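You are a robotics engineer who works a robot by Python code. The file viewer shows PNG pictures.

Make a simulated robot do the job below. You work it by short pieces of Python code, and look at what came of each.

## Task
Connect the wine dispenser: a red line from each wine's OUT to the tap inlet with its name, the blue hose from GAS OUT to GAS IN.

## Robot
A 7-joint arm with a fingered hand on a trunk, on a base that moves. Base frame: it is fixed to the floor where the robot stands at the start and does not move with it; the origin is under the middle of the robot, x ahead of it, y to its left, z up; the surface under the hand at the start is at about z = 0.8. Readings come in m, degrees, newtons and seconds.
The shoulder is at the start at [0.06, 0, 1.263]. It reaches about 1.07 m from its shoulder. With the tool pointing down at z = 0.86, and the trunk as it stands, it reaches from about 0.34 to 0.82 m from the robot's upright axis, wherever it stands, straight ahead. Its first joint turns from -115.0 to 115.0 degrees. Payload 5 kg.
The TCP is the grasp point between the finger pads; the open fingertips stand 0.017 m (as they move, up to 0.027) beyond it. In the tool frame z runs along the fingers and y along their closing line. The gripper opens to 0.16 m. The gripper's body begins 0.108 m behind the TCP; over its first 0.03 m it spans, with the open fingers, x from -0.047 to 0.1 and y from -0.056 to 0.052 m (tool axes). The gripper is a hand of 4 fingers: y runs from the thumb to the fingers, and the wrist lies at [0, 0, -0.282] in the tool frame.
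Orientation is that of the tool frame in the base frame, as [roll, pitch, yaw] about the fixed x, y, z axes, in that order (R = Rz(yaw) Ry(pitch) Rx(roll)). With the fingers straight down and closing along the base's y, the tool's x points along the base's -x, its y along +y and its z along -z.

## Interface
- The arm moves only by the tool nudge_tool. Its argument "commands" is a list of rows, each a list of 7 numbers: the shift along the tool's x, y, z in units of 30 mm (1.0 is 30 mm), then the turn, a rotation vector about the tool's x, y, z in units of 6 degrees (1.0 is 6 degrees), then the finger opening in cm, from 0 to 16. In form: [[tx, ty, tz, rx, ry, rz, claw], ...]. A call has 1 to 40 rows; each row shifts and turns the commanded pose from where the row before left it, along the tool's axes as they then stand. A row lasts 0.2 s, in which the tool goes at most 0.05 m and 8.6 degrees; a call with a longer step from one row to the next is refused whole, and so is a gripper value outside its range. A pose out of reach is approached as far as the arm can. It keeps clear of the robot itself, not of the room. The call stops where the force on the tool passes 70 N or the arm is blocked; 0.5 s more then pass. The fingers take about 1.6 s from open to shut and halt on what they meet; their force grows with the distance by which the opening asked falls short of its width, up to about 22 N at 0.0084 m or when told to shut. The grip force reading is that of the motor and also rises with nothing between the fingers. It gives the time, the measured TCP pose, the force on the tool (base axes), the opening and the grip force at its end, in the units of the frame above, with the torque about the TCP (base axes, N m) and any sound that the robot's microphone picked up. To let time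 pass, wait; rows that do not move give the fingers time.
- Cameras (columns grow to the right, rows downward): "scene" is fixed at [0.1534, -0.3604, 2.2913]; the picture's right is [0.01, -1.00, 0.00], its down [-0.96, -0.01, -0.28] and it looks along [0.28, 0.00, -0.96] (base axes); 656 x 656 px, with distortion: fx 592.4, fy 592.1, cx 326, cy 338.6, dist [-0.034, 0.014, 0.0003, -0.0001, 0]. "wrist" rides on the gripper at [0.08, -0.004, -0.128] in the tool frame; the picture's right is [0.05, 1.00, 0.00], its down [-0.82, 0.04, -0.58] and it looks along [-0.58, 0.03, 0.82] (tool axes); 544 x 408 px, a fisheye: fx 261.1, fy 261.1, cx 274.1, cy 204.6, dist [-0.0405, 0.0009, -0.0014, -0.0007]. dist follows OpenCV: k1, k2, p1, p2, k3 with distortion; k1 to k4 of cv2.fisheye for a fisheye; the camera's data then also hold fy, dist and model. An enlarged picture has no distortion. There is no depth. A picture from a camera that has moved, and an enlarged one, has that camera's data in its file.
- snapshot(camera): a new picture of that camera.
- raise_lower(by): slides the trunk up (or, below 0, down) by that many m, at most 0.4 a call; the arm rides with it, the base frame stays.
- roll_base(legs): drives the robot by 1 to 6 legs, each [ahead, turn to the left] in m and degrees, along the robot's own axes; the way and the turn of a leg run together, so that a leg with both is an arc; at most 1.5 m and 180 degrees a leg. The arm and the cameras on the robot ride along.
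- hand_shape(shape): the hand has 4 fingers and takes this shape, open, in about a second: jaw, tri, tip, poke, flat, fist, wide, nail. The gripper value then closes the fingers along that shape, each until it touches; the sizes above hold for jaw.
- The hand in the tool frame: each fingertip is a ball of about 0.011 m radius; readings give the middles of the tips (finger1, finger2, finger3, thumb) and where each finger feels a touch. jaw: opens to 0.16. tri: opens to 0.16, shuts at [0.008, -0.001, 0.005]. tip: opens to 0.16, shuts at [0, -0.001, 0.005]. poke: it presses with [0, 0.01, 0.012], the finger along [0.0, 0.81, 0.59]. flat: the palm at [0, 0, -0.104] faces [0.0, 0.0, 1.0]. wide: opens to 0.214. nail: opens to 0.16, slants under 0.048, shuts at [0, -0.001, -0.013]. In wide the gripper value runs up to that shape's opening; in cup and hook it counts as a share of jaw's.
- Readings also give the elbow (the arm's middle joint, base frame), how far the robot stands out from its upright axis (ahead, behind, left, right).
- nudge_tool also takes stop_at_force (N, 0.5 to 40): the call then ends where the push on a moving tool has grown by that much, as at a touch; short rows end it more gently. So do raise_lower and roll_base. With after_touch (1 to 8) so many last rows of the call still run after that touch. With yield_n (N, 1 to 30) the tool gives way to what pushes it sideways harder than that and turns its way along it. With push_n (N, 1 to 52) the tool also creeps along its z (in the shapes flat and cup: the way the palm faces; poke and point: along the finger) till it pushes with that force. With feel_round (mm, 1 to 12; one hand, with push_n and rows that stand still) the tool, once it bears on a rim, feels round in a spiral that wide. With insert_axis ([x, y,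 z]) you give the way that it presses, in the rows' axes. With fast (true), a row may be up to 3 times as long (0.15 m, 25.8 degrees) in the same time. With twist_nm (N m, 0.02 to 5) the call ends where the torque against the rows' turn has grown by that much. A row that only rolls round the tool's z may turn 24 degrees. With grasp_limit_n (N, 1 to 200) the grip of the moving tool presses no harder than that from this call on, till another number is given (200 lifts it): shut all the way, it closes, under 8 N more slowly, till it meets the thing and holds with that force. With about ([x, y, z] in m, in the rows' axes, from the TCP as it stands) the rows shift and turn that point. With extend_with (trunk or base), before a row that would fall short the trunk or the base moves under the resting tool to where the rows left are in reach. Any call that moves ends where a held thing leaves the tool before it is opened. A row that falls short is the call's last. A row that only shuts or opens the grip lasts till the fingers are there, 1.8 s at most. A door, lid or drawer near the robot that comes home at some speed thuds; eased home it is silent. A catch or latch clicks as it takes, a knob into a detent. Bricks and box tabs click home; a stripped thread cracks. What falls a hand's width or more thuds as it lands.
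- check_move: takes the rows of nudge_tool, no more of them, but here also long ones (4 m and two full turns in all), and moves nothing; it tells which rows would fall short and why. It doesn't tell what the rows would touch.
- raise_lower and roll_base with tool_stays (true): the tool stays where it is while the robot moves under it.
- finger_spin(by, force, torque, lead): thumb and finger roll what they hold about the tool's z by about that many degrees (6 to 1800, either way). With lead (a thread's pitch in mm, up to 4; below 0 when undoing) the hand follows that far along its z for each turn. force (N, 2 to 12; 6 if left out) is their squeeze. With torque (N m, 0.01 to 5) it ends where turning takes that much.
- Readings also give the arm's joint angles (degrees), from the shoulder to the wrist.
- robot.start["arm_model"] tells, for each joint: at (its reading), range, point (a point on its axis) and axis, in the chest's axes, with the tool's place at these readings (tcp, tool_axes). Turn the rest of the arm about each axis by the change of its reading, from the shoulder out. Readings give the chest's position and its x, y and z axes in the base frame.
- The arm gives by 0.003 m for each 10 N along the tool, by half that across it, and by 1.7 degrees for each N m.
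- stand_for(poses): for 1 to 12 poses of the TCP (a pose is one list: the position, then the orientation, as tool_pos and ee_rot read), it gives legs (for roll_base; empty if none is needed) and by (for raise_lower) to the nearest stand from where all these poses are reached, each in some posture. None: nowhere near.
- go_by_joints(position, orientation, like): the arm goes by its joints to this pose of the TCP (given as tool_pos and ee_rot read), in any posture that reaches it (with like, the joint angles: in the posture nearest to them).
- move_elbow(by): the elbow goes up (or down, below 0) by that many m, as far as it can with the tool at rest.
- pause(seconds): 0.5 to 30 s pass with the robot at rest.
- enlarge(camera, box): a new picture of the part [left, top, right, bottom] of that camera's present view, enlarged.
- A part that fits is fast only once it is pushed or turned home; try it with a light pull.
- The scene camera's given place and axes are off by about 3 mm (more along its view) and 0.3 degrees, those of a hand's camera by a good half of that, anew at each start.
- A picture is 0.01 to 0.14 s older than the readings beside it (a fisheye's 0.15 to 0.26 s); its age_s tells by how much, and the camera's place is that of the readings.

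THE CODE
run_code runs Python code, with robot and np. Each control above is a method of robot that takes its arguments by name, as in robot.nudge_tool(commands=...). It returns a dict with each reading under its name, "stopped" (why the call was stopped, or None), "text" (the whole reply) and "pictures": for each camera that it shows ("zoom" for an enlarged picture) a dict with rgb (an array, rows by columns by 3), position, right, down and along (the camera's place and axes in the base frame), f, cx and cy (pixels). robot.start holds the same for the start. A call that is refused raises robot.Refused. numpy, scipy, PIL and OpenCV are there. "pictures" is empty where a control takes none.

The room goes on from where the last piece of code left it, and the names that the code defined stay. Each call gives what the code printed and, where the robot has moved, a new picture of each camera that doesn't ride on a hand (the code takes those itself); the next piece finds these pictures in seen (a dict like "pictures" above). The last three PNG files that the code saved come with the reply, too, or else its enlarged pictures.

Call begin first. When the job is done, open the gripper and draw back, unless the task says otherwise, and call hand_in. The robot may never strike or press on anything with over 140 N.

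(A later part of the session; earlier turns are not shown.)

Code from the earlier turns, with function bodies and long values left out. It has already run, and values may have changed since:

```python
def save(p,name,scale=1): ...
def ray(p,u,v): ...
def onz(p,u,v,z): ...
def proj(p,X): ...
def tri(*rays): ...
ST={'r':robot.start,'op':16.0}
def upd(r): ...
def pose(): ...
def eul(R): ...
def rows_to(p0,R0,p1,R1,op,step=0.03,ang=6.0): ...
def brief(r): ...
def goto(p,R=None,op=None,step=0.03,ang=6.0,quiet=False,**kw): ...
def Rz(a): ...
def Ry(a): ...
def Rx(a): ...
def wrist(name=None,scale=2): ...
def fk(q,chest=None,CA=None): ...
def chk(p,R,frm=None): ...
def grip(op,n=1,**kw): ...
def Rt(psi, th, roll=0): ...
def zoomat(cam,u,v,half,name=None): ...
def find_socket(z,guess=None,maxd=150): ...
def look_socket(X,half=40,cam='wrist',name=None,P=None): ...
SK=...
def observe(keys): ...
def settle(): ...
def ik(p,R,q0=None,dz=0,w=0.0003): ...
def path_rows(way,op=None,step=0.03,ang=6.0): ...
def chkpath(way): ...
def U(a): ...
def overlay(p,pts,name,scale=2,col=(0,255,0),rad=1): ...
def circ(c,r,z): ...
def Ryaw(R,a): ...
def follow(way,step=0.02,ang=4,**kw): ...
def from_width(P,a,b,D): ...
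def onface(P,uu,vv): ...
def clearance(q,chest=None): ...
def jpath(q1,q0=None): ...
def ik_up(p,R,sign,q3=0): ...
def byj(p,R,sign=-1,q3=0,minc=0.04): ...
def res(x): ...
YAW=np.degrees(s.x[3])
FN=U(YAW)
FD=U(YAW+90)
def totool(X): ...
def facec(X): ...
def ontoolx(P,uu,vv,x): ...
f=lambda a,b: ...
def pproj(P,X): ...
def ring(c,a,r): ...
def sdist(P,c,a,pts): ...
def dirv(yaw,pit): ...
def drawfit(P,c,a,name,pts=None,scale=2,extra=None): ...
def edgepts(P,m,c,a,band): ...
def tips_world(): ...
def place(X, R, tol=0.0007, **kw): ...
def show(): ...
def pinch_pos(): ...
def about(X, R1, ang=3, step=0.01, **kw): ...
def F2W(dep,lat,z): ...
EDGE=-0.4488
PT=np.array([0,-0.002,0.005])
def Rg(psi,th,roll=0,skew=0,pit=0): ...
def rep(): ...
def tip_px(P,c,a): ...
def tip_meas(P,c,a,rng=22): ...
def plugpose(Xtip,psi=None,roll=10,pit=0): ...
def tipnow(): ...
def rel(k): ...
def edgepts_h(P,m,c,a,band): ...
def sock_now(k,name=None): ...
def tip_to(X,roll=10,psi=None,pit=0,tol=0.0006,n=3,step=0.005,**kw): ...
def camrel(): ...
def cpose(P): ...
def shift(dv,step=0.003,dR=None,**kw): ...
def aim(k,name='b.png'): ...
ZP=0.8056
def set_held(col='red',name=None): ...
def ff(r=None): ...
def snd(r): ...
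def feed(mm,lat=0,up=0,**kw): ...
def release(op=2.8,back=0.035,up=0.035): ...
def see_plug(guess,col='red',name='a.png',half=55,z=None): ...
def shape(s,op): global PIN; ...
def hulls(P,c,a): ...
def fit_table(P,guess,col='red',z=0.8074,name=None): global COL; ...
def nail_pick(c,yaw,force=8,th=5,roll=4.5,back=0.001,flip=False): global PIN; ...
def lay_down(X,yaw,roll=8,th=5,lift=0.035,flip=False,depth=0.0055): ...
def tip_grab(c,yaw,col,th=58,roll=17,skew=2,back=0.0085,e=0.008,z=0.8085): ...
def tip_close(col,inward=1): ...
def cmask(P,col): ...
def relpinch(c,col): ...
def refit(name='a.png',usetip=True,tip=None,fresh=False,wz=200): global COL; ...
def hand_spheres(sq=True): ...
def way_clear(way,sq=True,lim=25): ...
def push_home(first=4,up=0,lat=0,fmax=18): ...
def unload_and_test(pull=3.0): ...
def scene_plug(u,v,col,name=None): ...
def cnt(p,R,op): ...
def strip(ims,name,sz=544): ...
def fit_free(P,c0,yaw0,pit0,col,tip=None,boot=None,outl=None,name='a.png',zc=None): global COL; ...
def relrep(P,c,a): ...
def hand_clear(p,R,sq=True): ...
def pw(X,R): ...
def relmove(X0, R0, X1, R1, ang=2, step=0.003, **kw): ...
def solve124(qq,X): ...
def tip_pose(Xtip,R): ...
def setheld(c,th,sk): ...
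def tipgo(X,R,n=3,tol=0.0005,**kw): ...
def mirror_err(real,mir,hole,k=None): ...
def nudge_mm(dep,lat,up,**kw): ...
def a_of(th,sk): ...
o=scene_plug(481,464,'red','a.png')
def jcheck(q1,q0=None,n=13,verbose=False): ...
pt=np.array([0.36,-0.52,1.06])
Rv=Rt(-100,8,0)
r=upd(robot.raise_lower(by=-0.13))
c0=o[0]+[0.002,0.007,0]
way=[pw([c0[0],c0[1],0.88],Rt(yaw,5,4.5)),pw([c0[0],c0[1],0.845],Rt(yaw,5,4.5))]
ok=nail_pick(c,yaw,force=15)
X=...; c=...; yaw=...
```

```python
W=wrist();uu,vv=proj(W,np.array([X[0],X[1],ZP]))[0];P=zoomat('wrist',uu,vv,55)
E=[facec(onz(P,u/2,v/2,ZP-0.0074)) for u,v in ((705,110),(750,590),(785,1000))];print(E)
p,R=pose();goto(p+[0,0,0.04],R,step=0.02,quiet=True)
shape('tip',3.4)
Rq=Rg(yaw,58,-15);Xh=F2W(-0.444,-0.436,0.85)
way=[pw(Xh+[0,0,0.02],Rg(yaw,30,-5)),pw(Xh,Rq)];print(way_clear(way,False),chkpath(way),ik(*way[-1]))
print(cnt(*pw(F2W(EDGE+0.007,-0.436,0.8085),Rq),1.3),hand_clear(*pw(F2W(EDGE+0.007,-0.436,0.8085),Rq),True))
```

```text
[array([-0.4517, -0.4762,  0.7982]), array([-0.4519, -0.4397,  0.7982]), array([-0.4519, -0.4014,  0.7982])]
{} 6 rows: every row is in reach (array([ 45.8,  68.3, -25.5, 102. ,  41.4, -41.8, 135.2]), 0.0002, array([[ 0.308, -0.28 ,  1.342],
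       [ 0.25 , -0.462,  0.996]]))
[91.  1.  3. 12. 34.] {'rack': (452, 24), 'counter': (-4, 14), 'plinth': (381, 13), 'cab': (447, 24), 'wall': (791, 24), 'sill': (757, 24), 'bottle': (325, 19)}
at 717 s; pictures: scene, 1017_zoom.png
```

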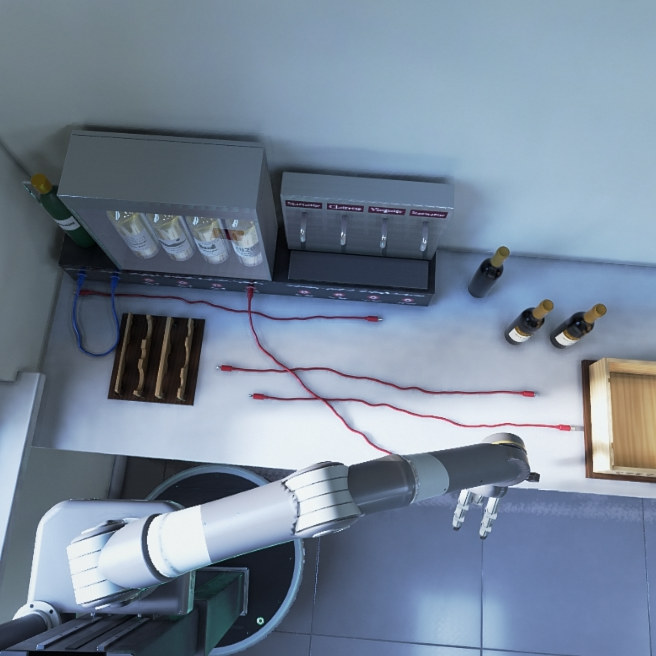

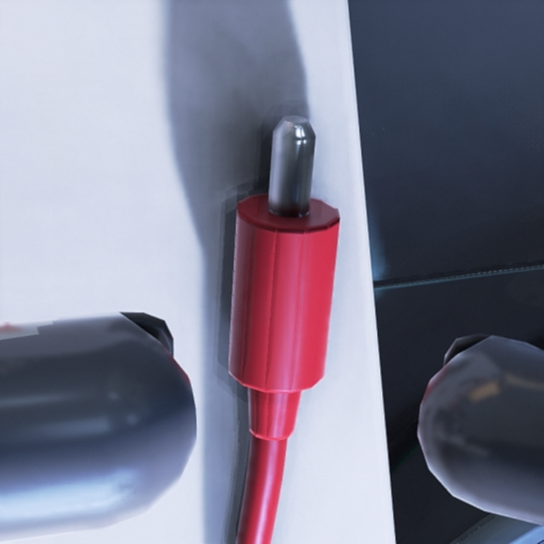

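```python
grip(3.8)
follow(way,step=0.015,ang=5);settle();print(ST['r']['elbow'])
c,yaw,e=see_plug(c,'red','b.png')
def tip_grab2(c,yaw,col,dep,th=60,roll=-17,skew=0,back=0.008,z=0.8085):
    Rp=Rg(yaw,th,roll,skew);fc=facec(c-U(yaw)*back);X=F2W(dep,fc[1],z)
    # keep the place along the plug's axis when the pinch is moved sideways
    X=X+FD*(((c-U(yaw)*back-X)*[1,1,0])@U(yaw))/(FD@U(yaw))
    place(X+[0,0,0.014],Rp,step=0.008,tol=0.0015)
    place(X,Rp,step=0.003,tol=0.001);settle();show()
tip_grab2(c,yaw,'red',-0.4435)
grip(2.4);o=relpinch(c,'red')
```

```text
t=717.1 pos=[0.2312, -0.7193, 0.8749] rot=[177.4, -4.9, -103.0] F=[0.1, 0.6, -0.4] op=0.0379 gf=0.1 stop=None [[0.0299, 0.1253, -0.0146], [-0.0004, 0.0304, 0.0053], [-0.0298, 0.1221, -0.012], [0.0005, -0.0316, 0.0045]]
t=719.9 pos=[0.2272, -0.7048, 0.8507] rot=[-153.5, -54.9, -126.9] F=[0.1, -0.3, -0.1] op=0.0382 gf=0.1 stop=None [37.3, 73.0, -35.8, 101.8, 35.2, -36.2, 148.1]
[0.3498, -0.2472, 1.3134]
plug [ 0.2337 -0.7194  0.8056] -104.7 0.6 face [-0.4374 -0.447   0.8056]
pinch [ 0.2284 -0.709   0.8237] err [0.2 0.7 1.2] t=721.6 pos=[0.2269, -0.7041, 0.8255] rot=[-148.2, -55.8, -131.9] F=[-0.1, 0.8, 0.8] op=0.0382 gf=0.1 stop=None
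pinch [ 0.2277 -0.7105  0.8075] err [-0.4 -0.8 -1. ] t=724.2 pos=[0.2263, -0.7056, 0.8093] rot=[-148.9, -56.0, -131.3] F=[-0.2, -0.1, 0.2] op=0.0382 gf=0.0 stop=None
  tips [[0.1004, -0.6744, 0.8052], [0.1977, -0.7023, 0.7977], [0.125, -0.6525, 0.7553], [0.2561, -0.7163, 0.8167]] 
  touch None F [0.16, 0.09, 0.05] T [0.03, -0.01, -0.02] op 0.0382 gf 0.1
t=726.0 pos=[0.2262, -0.7053, 0.8092] rot=[-149.0, -56.2, -131.3] F=[1.1, 0.0, 0.7] op=0.0242 gf=0.0 stop=None [[0.0299, 0.1253, -0.0146], [0.0003, 0.0238, 0.0073], [-0.0304, 0.1241, -0.0148], [-0.0003, -0.0249, 0.004]]
plug rel pinch (along, lateral, up) mm [ 7.7 -0.6 -4.1] yaw -107.7
at 726 s; pictures: scene, b.png, a.png
```

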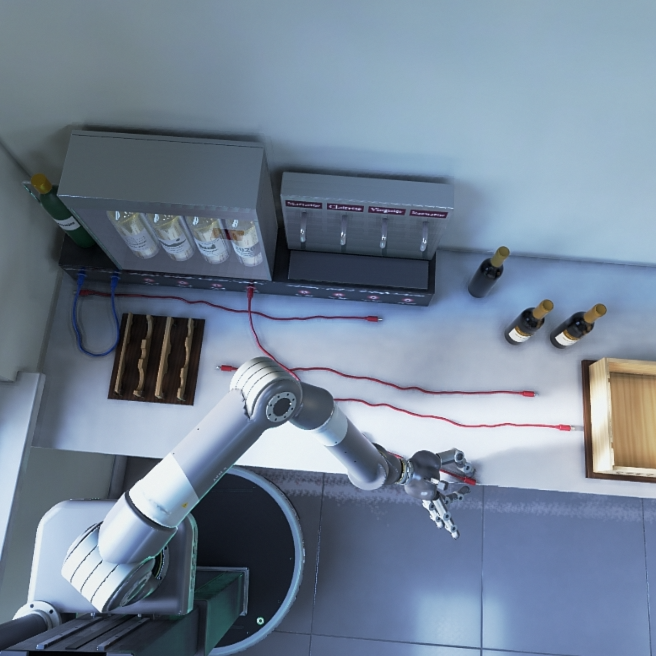

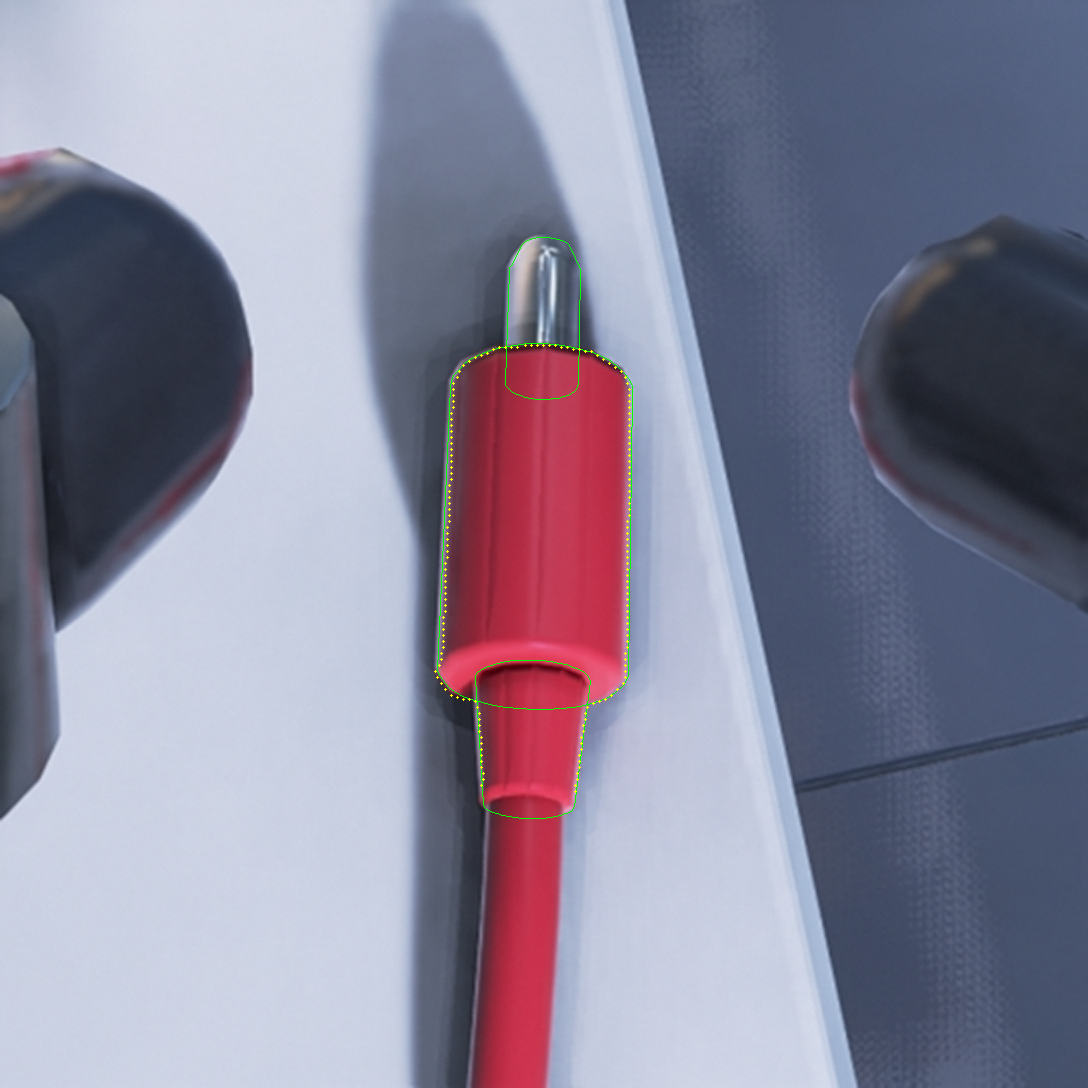

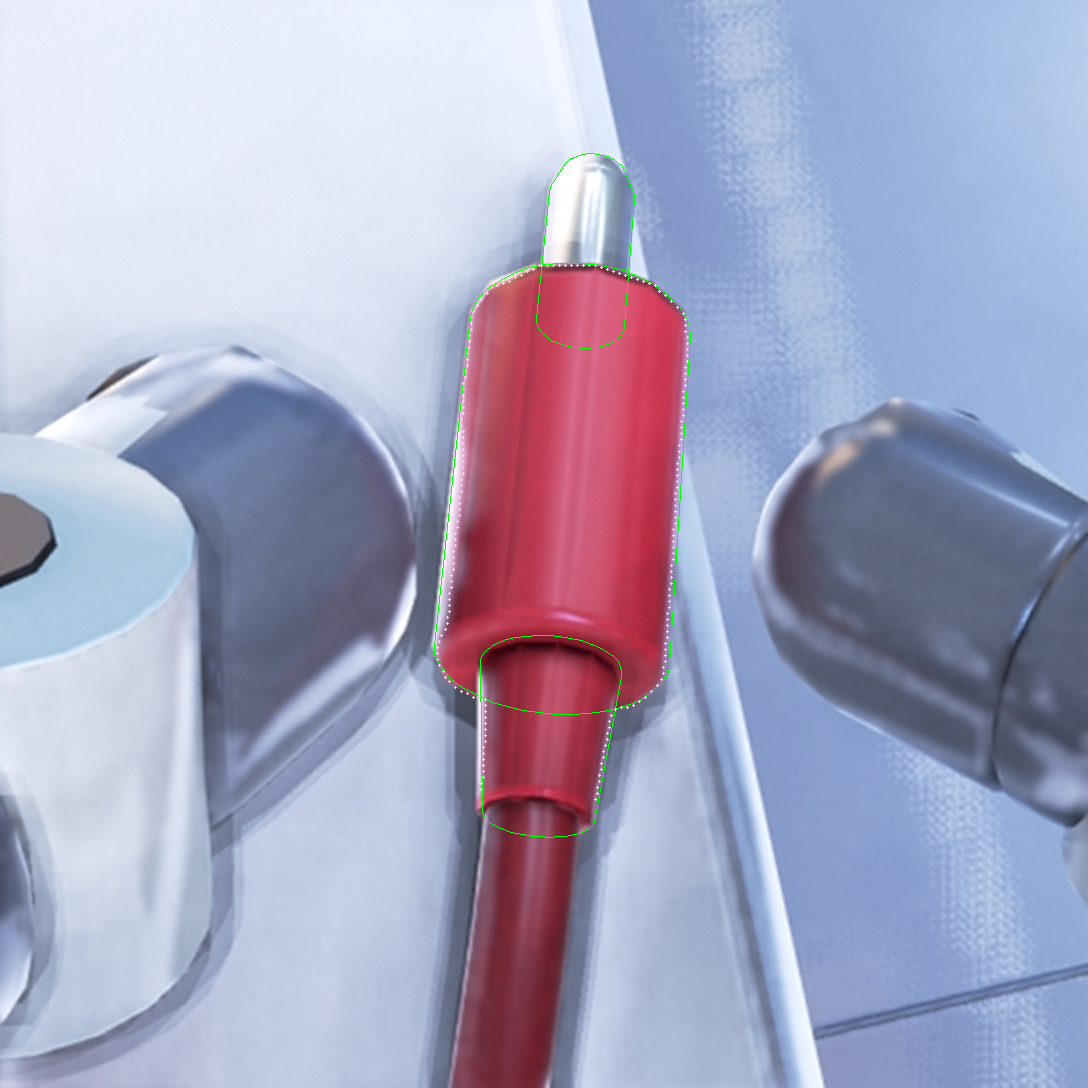

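```python
p,R=pose();X0=p+R@PT
relmove(X0,R,X0-FN*0.0008-[0,0,0.0003],Rg(-111,60,-17))
tip_close('red');print(ST['r']['joint angles'])
```

```text
pinch [-0.4446 -0.4379  0.8076] None
  tips [[0.1042, -0.6609, 0.8039], [0.2041, -0.7031, 0.7991], [0.1297, -0.6379, 0.7551], [0.2478, -0.7166, 0.8146]] 
  touch None F [0.0, 0.2, 0.19] T [-0.03, -0.03, -0.02] op 0.0241 gf 0.0
  tips [[0.1148, -0.676, 0.8033], [0.2117, -0.7053, 0.8021], [0.1409, -0.6542, 0.753], [0.242, -0.7142, 0.8123]] 
  touch [None, [-0.0002, 0.0066, 0.006], None, [-0.0011, -0.0091, 0.0054]] F [0.0, -0.09, 0.21] T [-0.02, -0.06, 0.02] op 0.0096 gf 6.3
held c [ 2.483   0.5086 12.5513] theta 60.6 skew 2.8 pinch depth mm 20.7 spare behind front mm 9.0
  tips [[0.1294, -0.6878, 0.8149], [0.2146, -0.7053, 0.8129], [0.1548, -0.6648, 0.7655], [0.2429, -0.7148, 0.8234]] 
  touch [None, [0.0001, 0.0074, 0.0052], None, [-0.0002, -0.0078, 0.0038]] F [0.02, 0.19, -0.03] T [0.02, 0.0, -0.01] op 0.0097 gf 21.7
refit change [-0.3  0.4 -0.   0.6 -0.7  1.7]
held c [ 2.43    0.8228 12.3061] theta 60.0 skew 3.5 pinch depth mm 20.5 spare behind front mm 2.7
[31.4, 77.0, -38.9, 97.2, 52.2, -29.5, 140.5]
at 733 s; pictures: scene, b.png, c.png
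```

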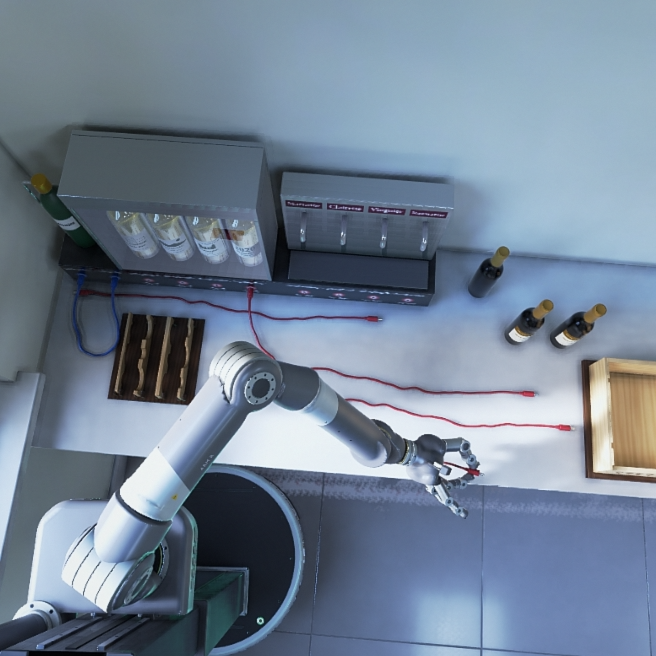

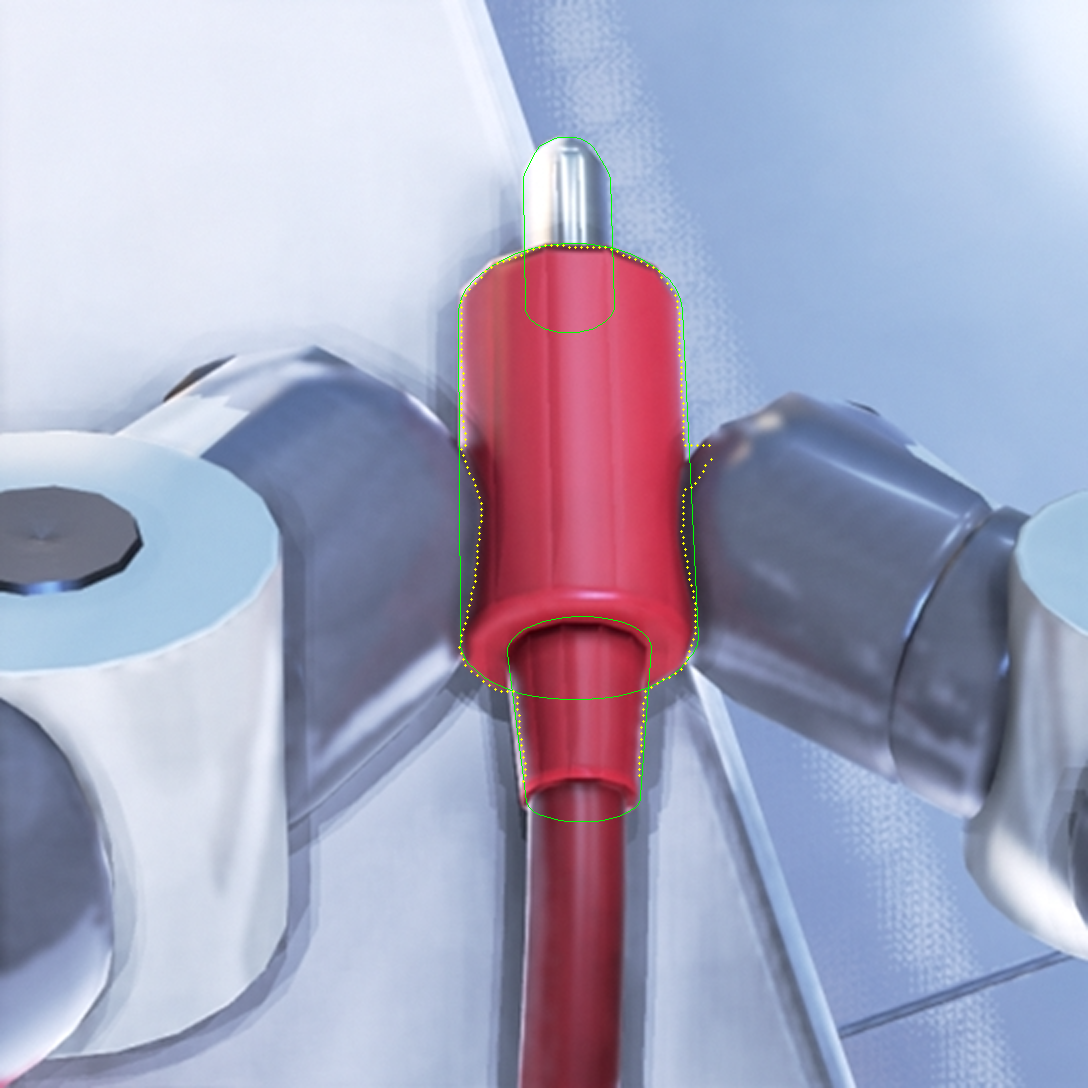

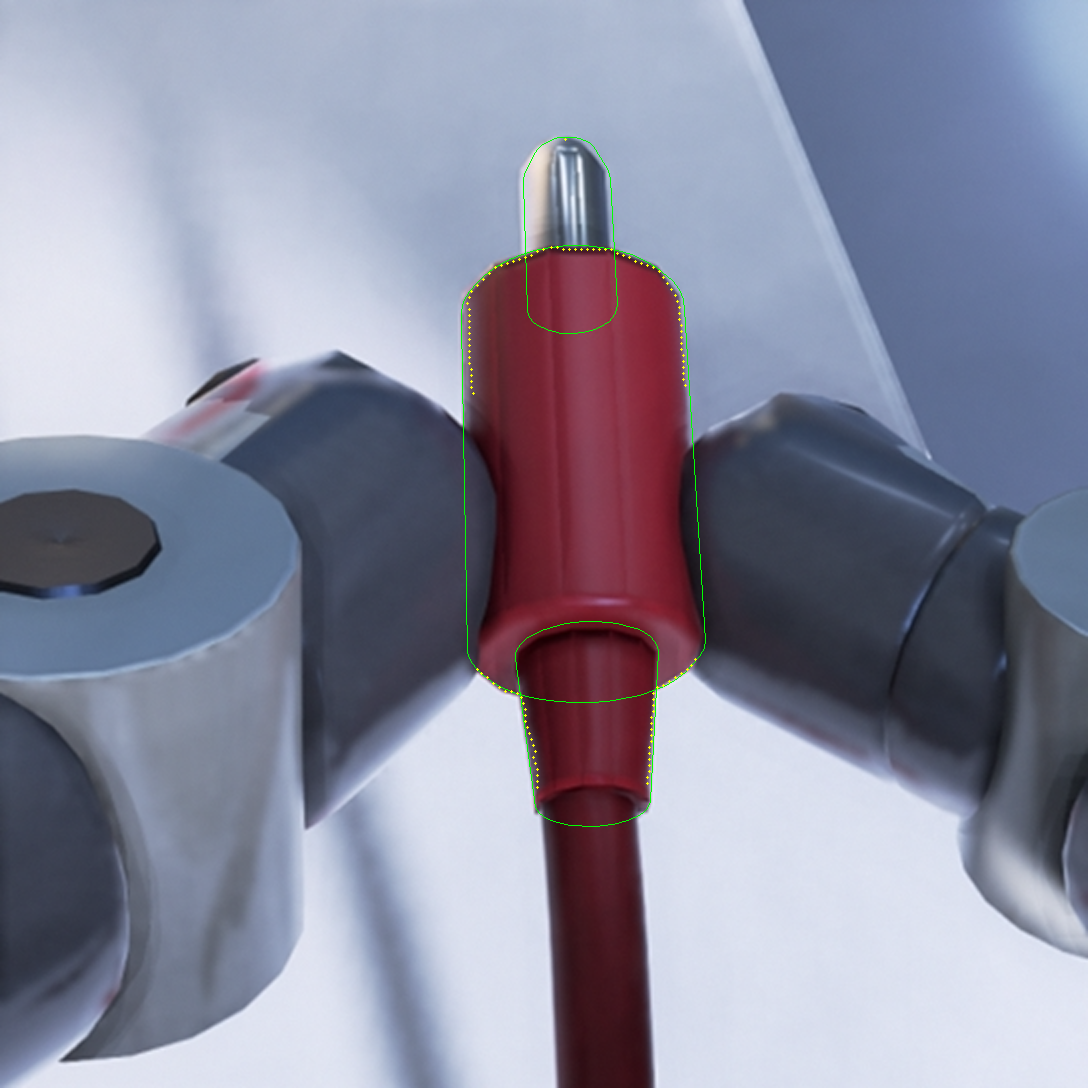

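```python
CUR='ct'
way=[plugpose(F2W(-0.42,-0.45,0.865),psi=-100,roll=8),plugpose(F2W(-0.33,-0.38,0.865),psi=-70,roll=12),plugpose(F2W(-0.20,-0.26,0.865),psi=-40,roll=14),plugpose(F2W(-0.09,-0.14,0.86),psi=-14,roll=15),plugpose(SK[CUR]-FN*0.03+[0,0,0.004],roll=15)]
print(way_clear(way),chkpath(way))
```

```text
{'counter': (22, 9)} 14 rows: every row is in reach
at 733 s; pictures: scene
```

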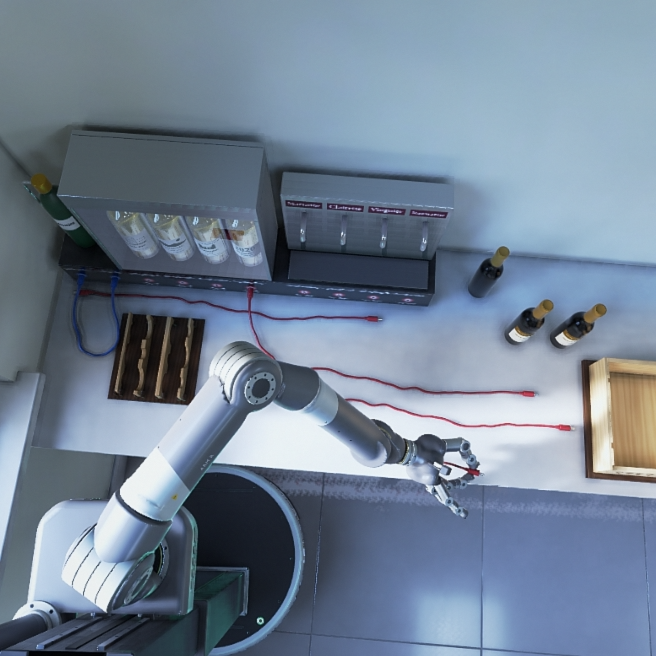

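```python
follow(way[:4],step=0.02,ang=5);settle();P=refit('c.png')
follow([plugpose(SK[CUR]-FN*0.03+[0,0,0.004],roll=15)],step=0.015);settle();wrist('w.png');print(ST['r']['elbow'])
tip_to(SK[CUR]-FN*0.006,roll=15);settle();aim(CUR)
```

```text
t=739.3 pos=[0.5651, -0.4253, 0.8645] rot=[151.0, -57.7, 7.5] F=[-0.2, -0.5, -0.9] op=0.0091 gf=22.1 stop=None [15.5, 70.1, -34.1, 115.3, 6.0, -82.3, 130.6]
refit change [-0.6 -0.3 -0.  12.4 -1.3  2.5]
held c [ 3.2126  0.4179 10.9319] theta 47.5 skew 4.7 pinch depth mm 19.6 spare behind front mm -1.7
t=741.6 pos=[0.6298, -0.3871, 0.846] rot=[157.6, -46.4, 7.6] F=[0.2, -0.8, -0.6] op=0.0091 gf=22.2 stop=None [6.1, 69.0, -38.5, 108.5, -11.8, -60.7, 133.4]
[0.4263, -0.0624, 1.3399]
tip - socket mm [-7.6  0.7  1.5] angles [0.1 0.1] socket-model [-0.  -0.4 -1.9]
at 744 s; pictures: scene, c.png, w.png, b.png
```

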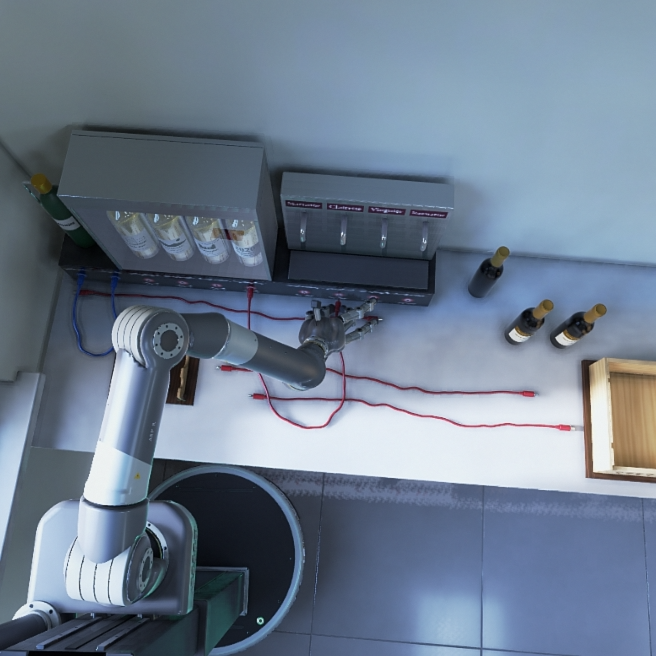

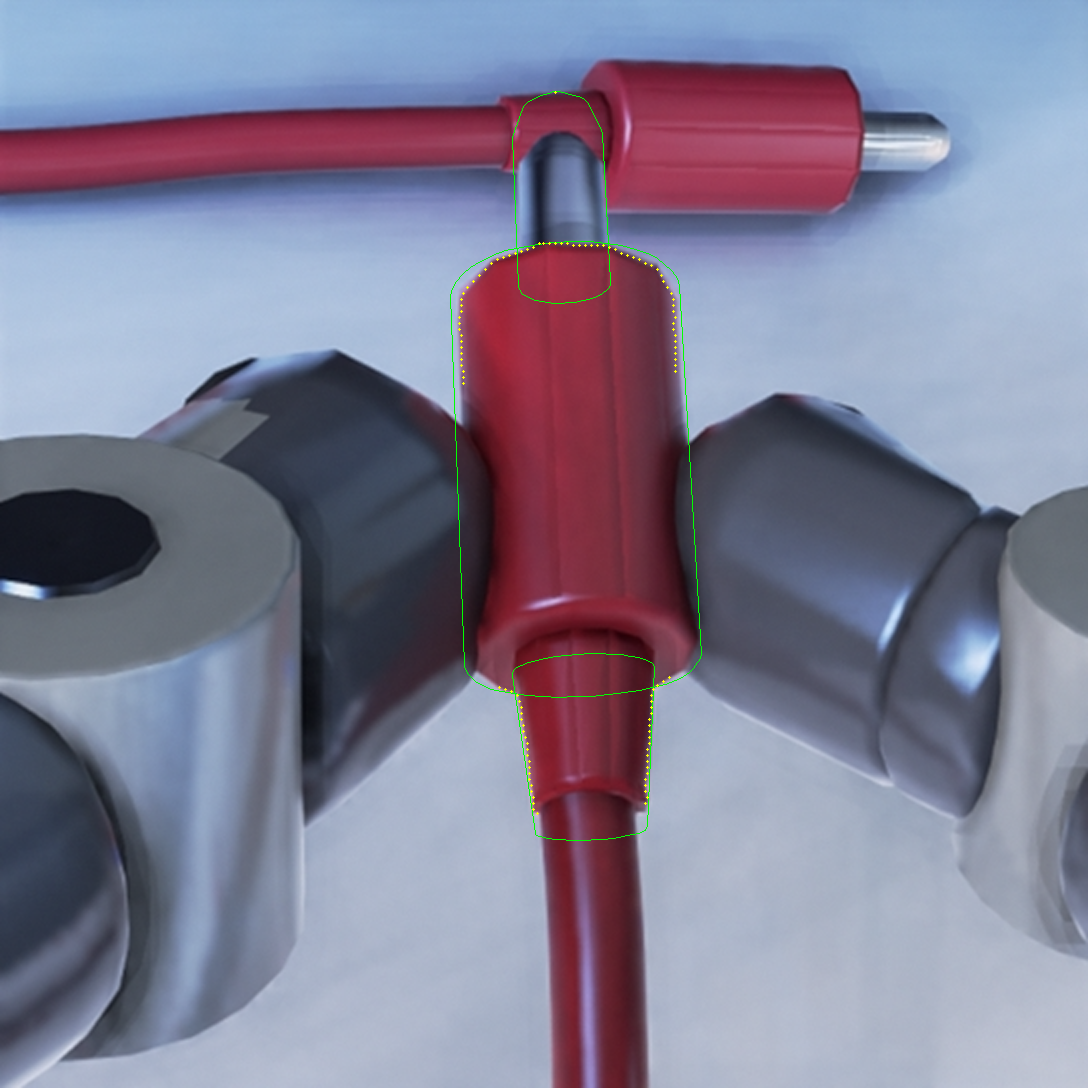

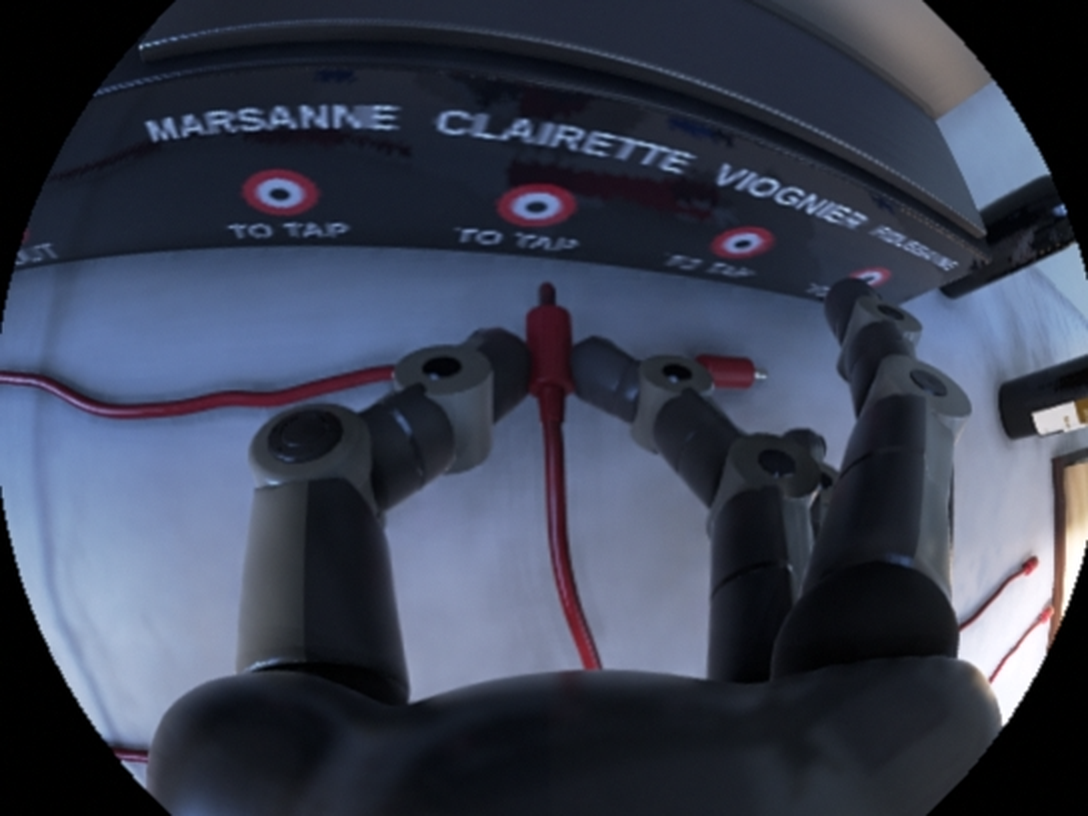

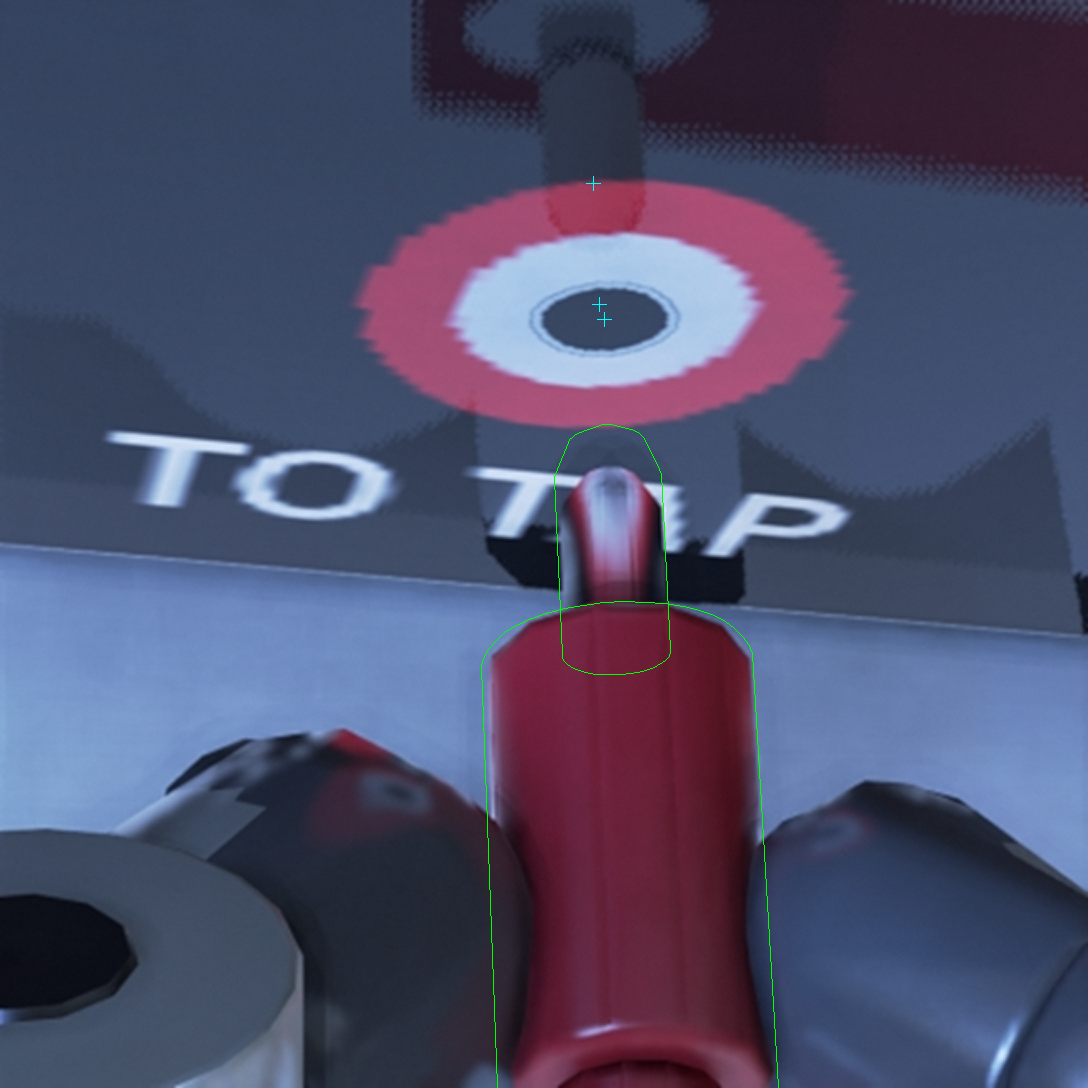

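```python
shift(-FN*0.003)
P=refit('c.png',tip=(281.5,66.5),fresh=True)
tip_to(SK[CUR]-FN*0.005,roll=15);settle();aim(CUR)
```

```text
refit change [-0.1  0.1 -0.   1.3 -1.   0.3]
held c [ 2.5905  0.522  12.4271] theta 59.3 skew 3.8 pinch depth mm 20.7 spare behind front mm 3.1
tip - socket mm [-4.4  1.  -1.1] angles [-0.3  0. ] socket-model [0.  0.  0.7]
at 748 s; pictures: scene, c.png, b.png
```

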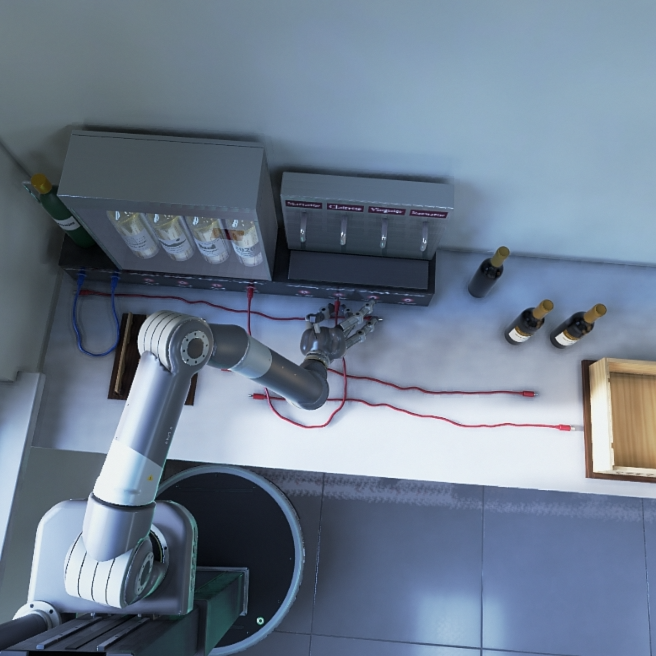

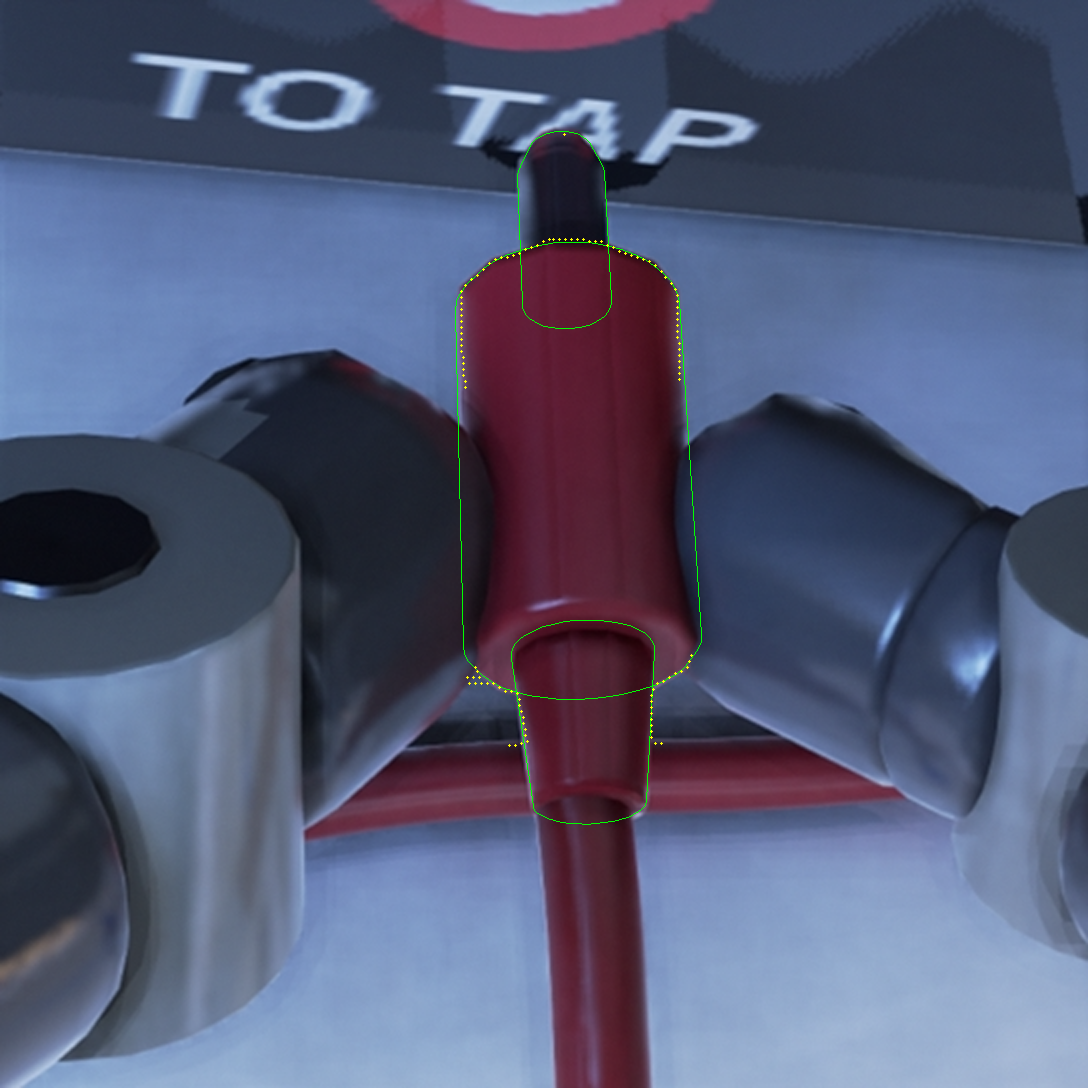

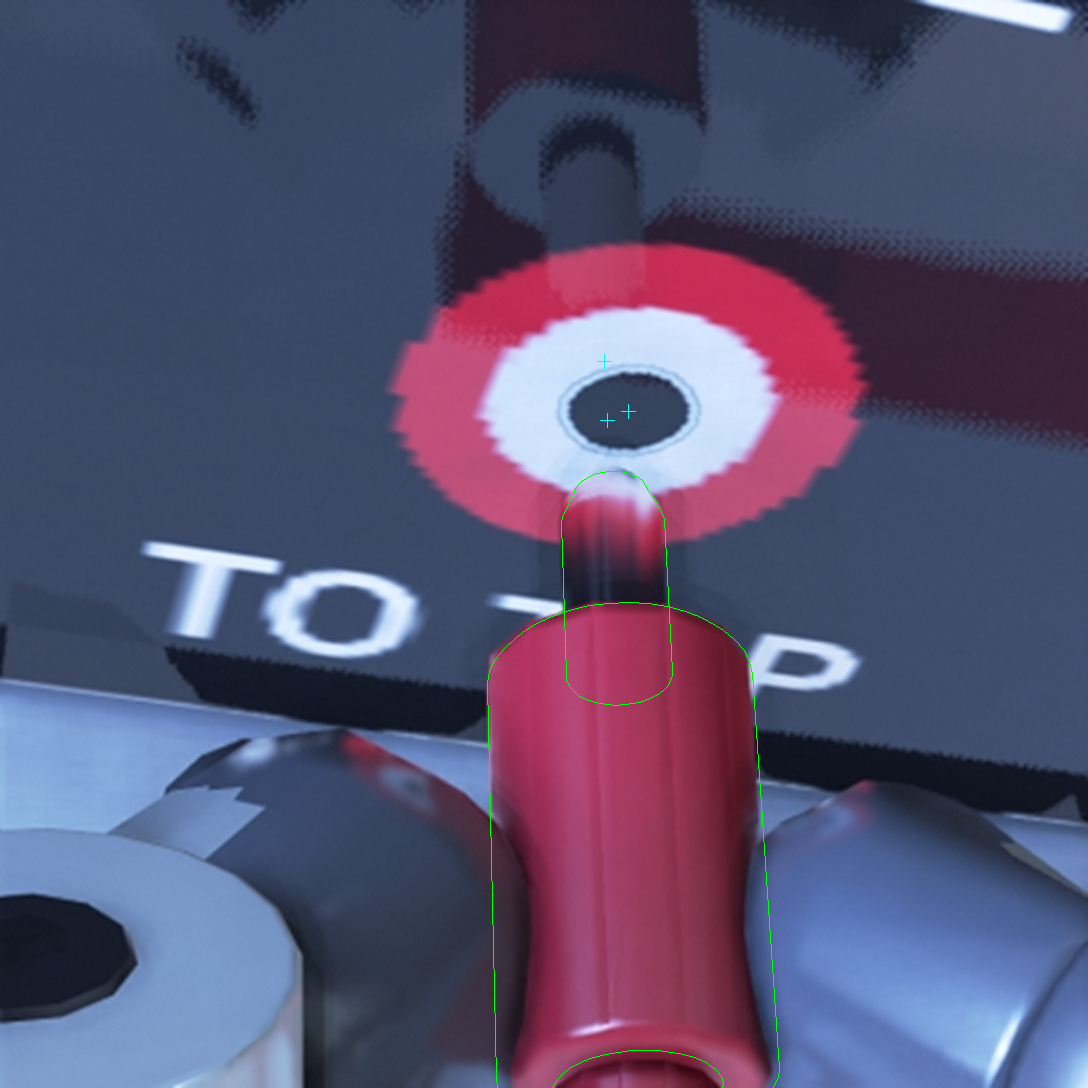

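```python
eb=mirror_err((619,672),(588,153),(628,411))
e=mirror_err((613,484),(597,316),(628,411))
nudge_mm(2.5,-e[1],-0.5*(e[2]+eb[2])*0.6);aim(CUR)
```

```text
tip - hole (depth, lat, up) mm [-18.9   1.7   0.5]
tip - hole (depth, lat, up) mm [-6.1  1.6  0.7]
F [-0.2 -0.2 -0.1] op 0.009 gf 21.9 touch [1, 3] [] 
tip - socket mm [-2.  -1.6 -1.6] angles [-0.3  0. ] socket-model [-0.  -0.1  1.7]
at 750 s; pictures: scene, b.png
```

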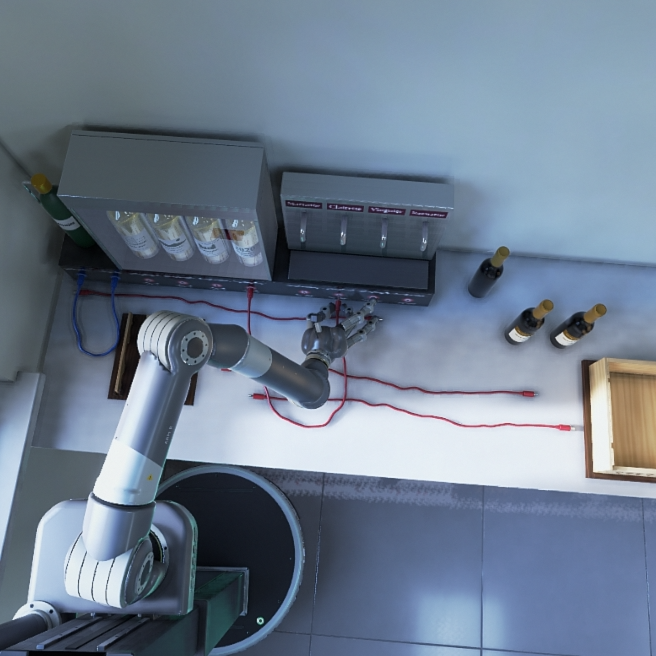

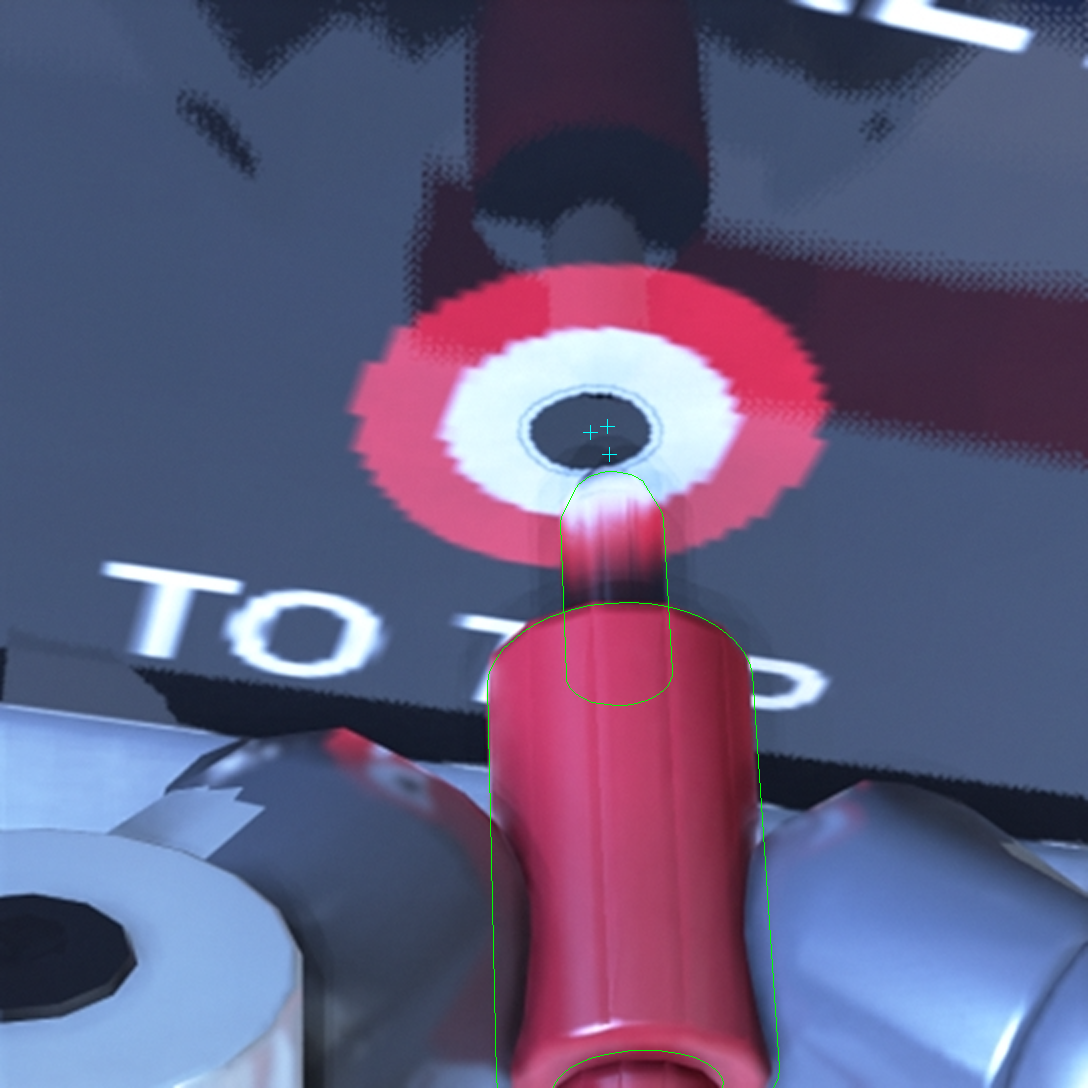

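```python
eb=mirror_err((619,672),(594,230),(590,431))
ok=push_home(first=3,lat=-eb[1]*0.7,up=-eb[2]*0.7,fmax=22);print('snap',ok)
```

```text
tip - hole (depth, lat, up) mm [-15.9  -1.2  -0.8]
tip [-0.7  0.   0.6] F [-0.1 -0.3  0.2] op 0.009 touch [1, 3] [] 
tip [ 0.6 -1.2  1.1] F [-0.3 -0.3 -0. ] op 0.009 touch [1, 3] [] 
tip [ 3.7 -0.7  1. ] F [-1.2 -0.1 -0.8] op 0.009 touch [1, 3] [] 
tip [ 5.3 -1.  -0.2] F [-3.3  0.3 -2. ] op 0.009 touch [1, 3] [] 
tip [ 7.  -0.5  1.3] F [-2.8 -0.1 -1.2] op 0.0091 touch [1, 3] [] 
tip [ 7.9 -1.7  0.7] F [-4.9  0.5 -1. ] op 0.0091 touch [1, 3] [] 
tip [ 8.7 -1.2 -0.3] F [-6.6  0.3 -1.5] op 0.0091 touch [1, 3] [] 
tip [ 9.9 -0.3 -0.2] F [-9.4  1.2 -1.6] op 0.0092 touch [1, 3] [] 
tip [10.6 -0.9  0.2] F [-11.5   1.6  -1.4] op 0.0095 touch [1, 3] [] 
tip [12.8 -0.8 -0.1] F [-9.4  1.2 -2. ] op 0.0095 touch [1, 3] ['heard: snap'] 
tip [13.6 -1.3  1.7] F [-9.   1.9 -2.3] op 0.0095 touch [1, 3] [] 
snap True
at 760 s; pictures: scene, a.png
```

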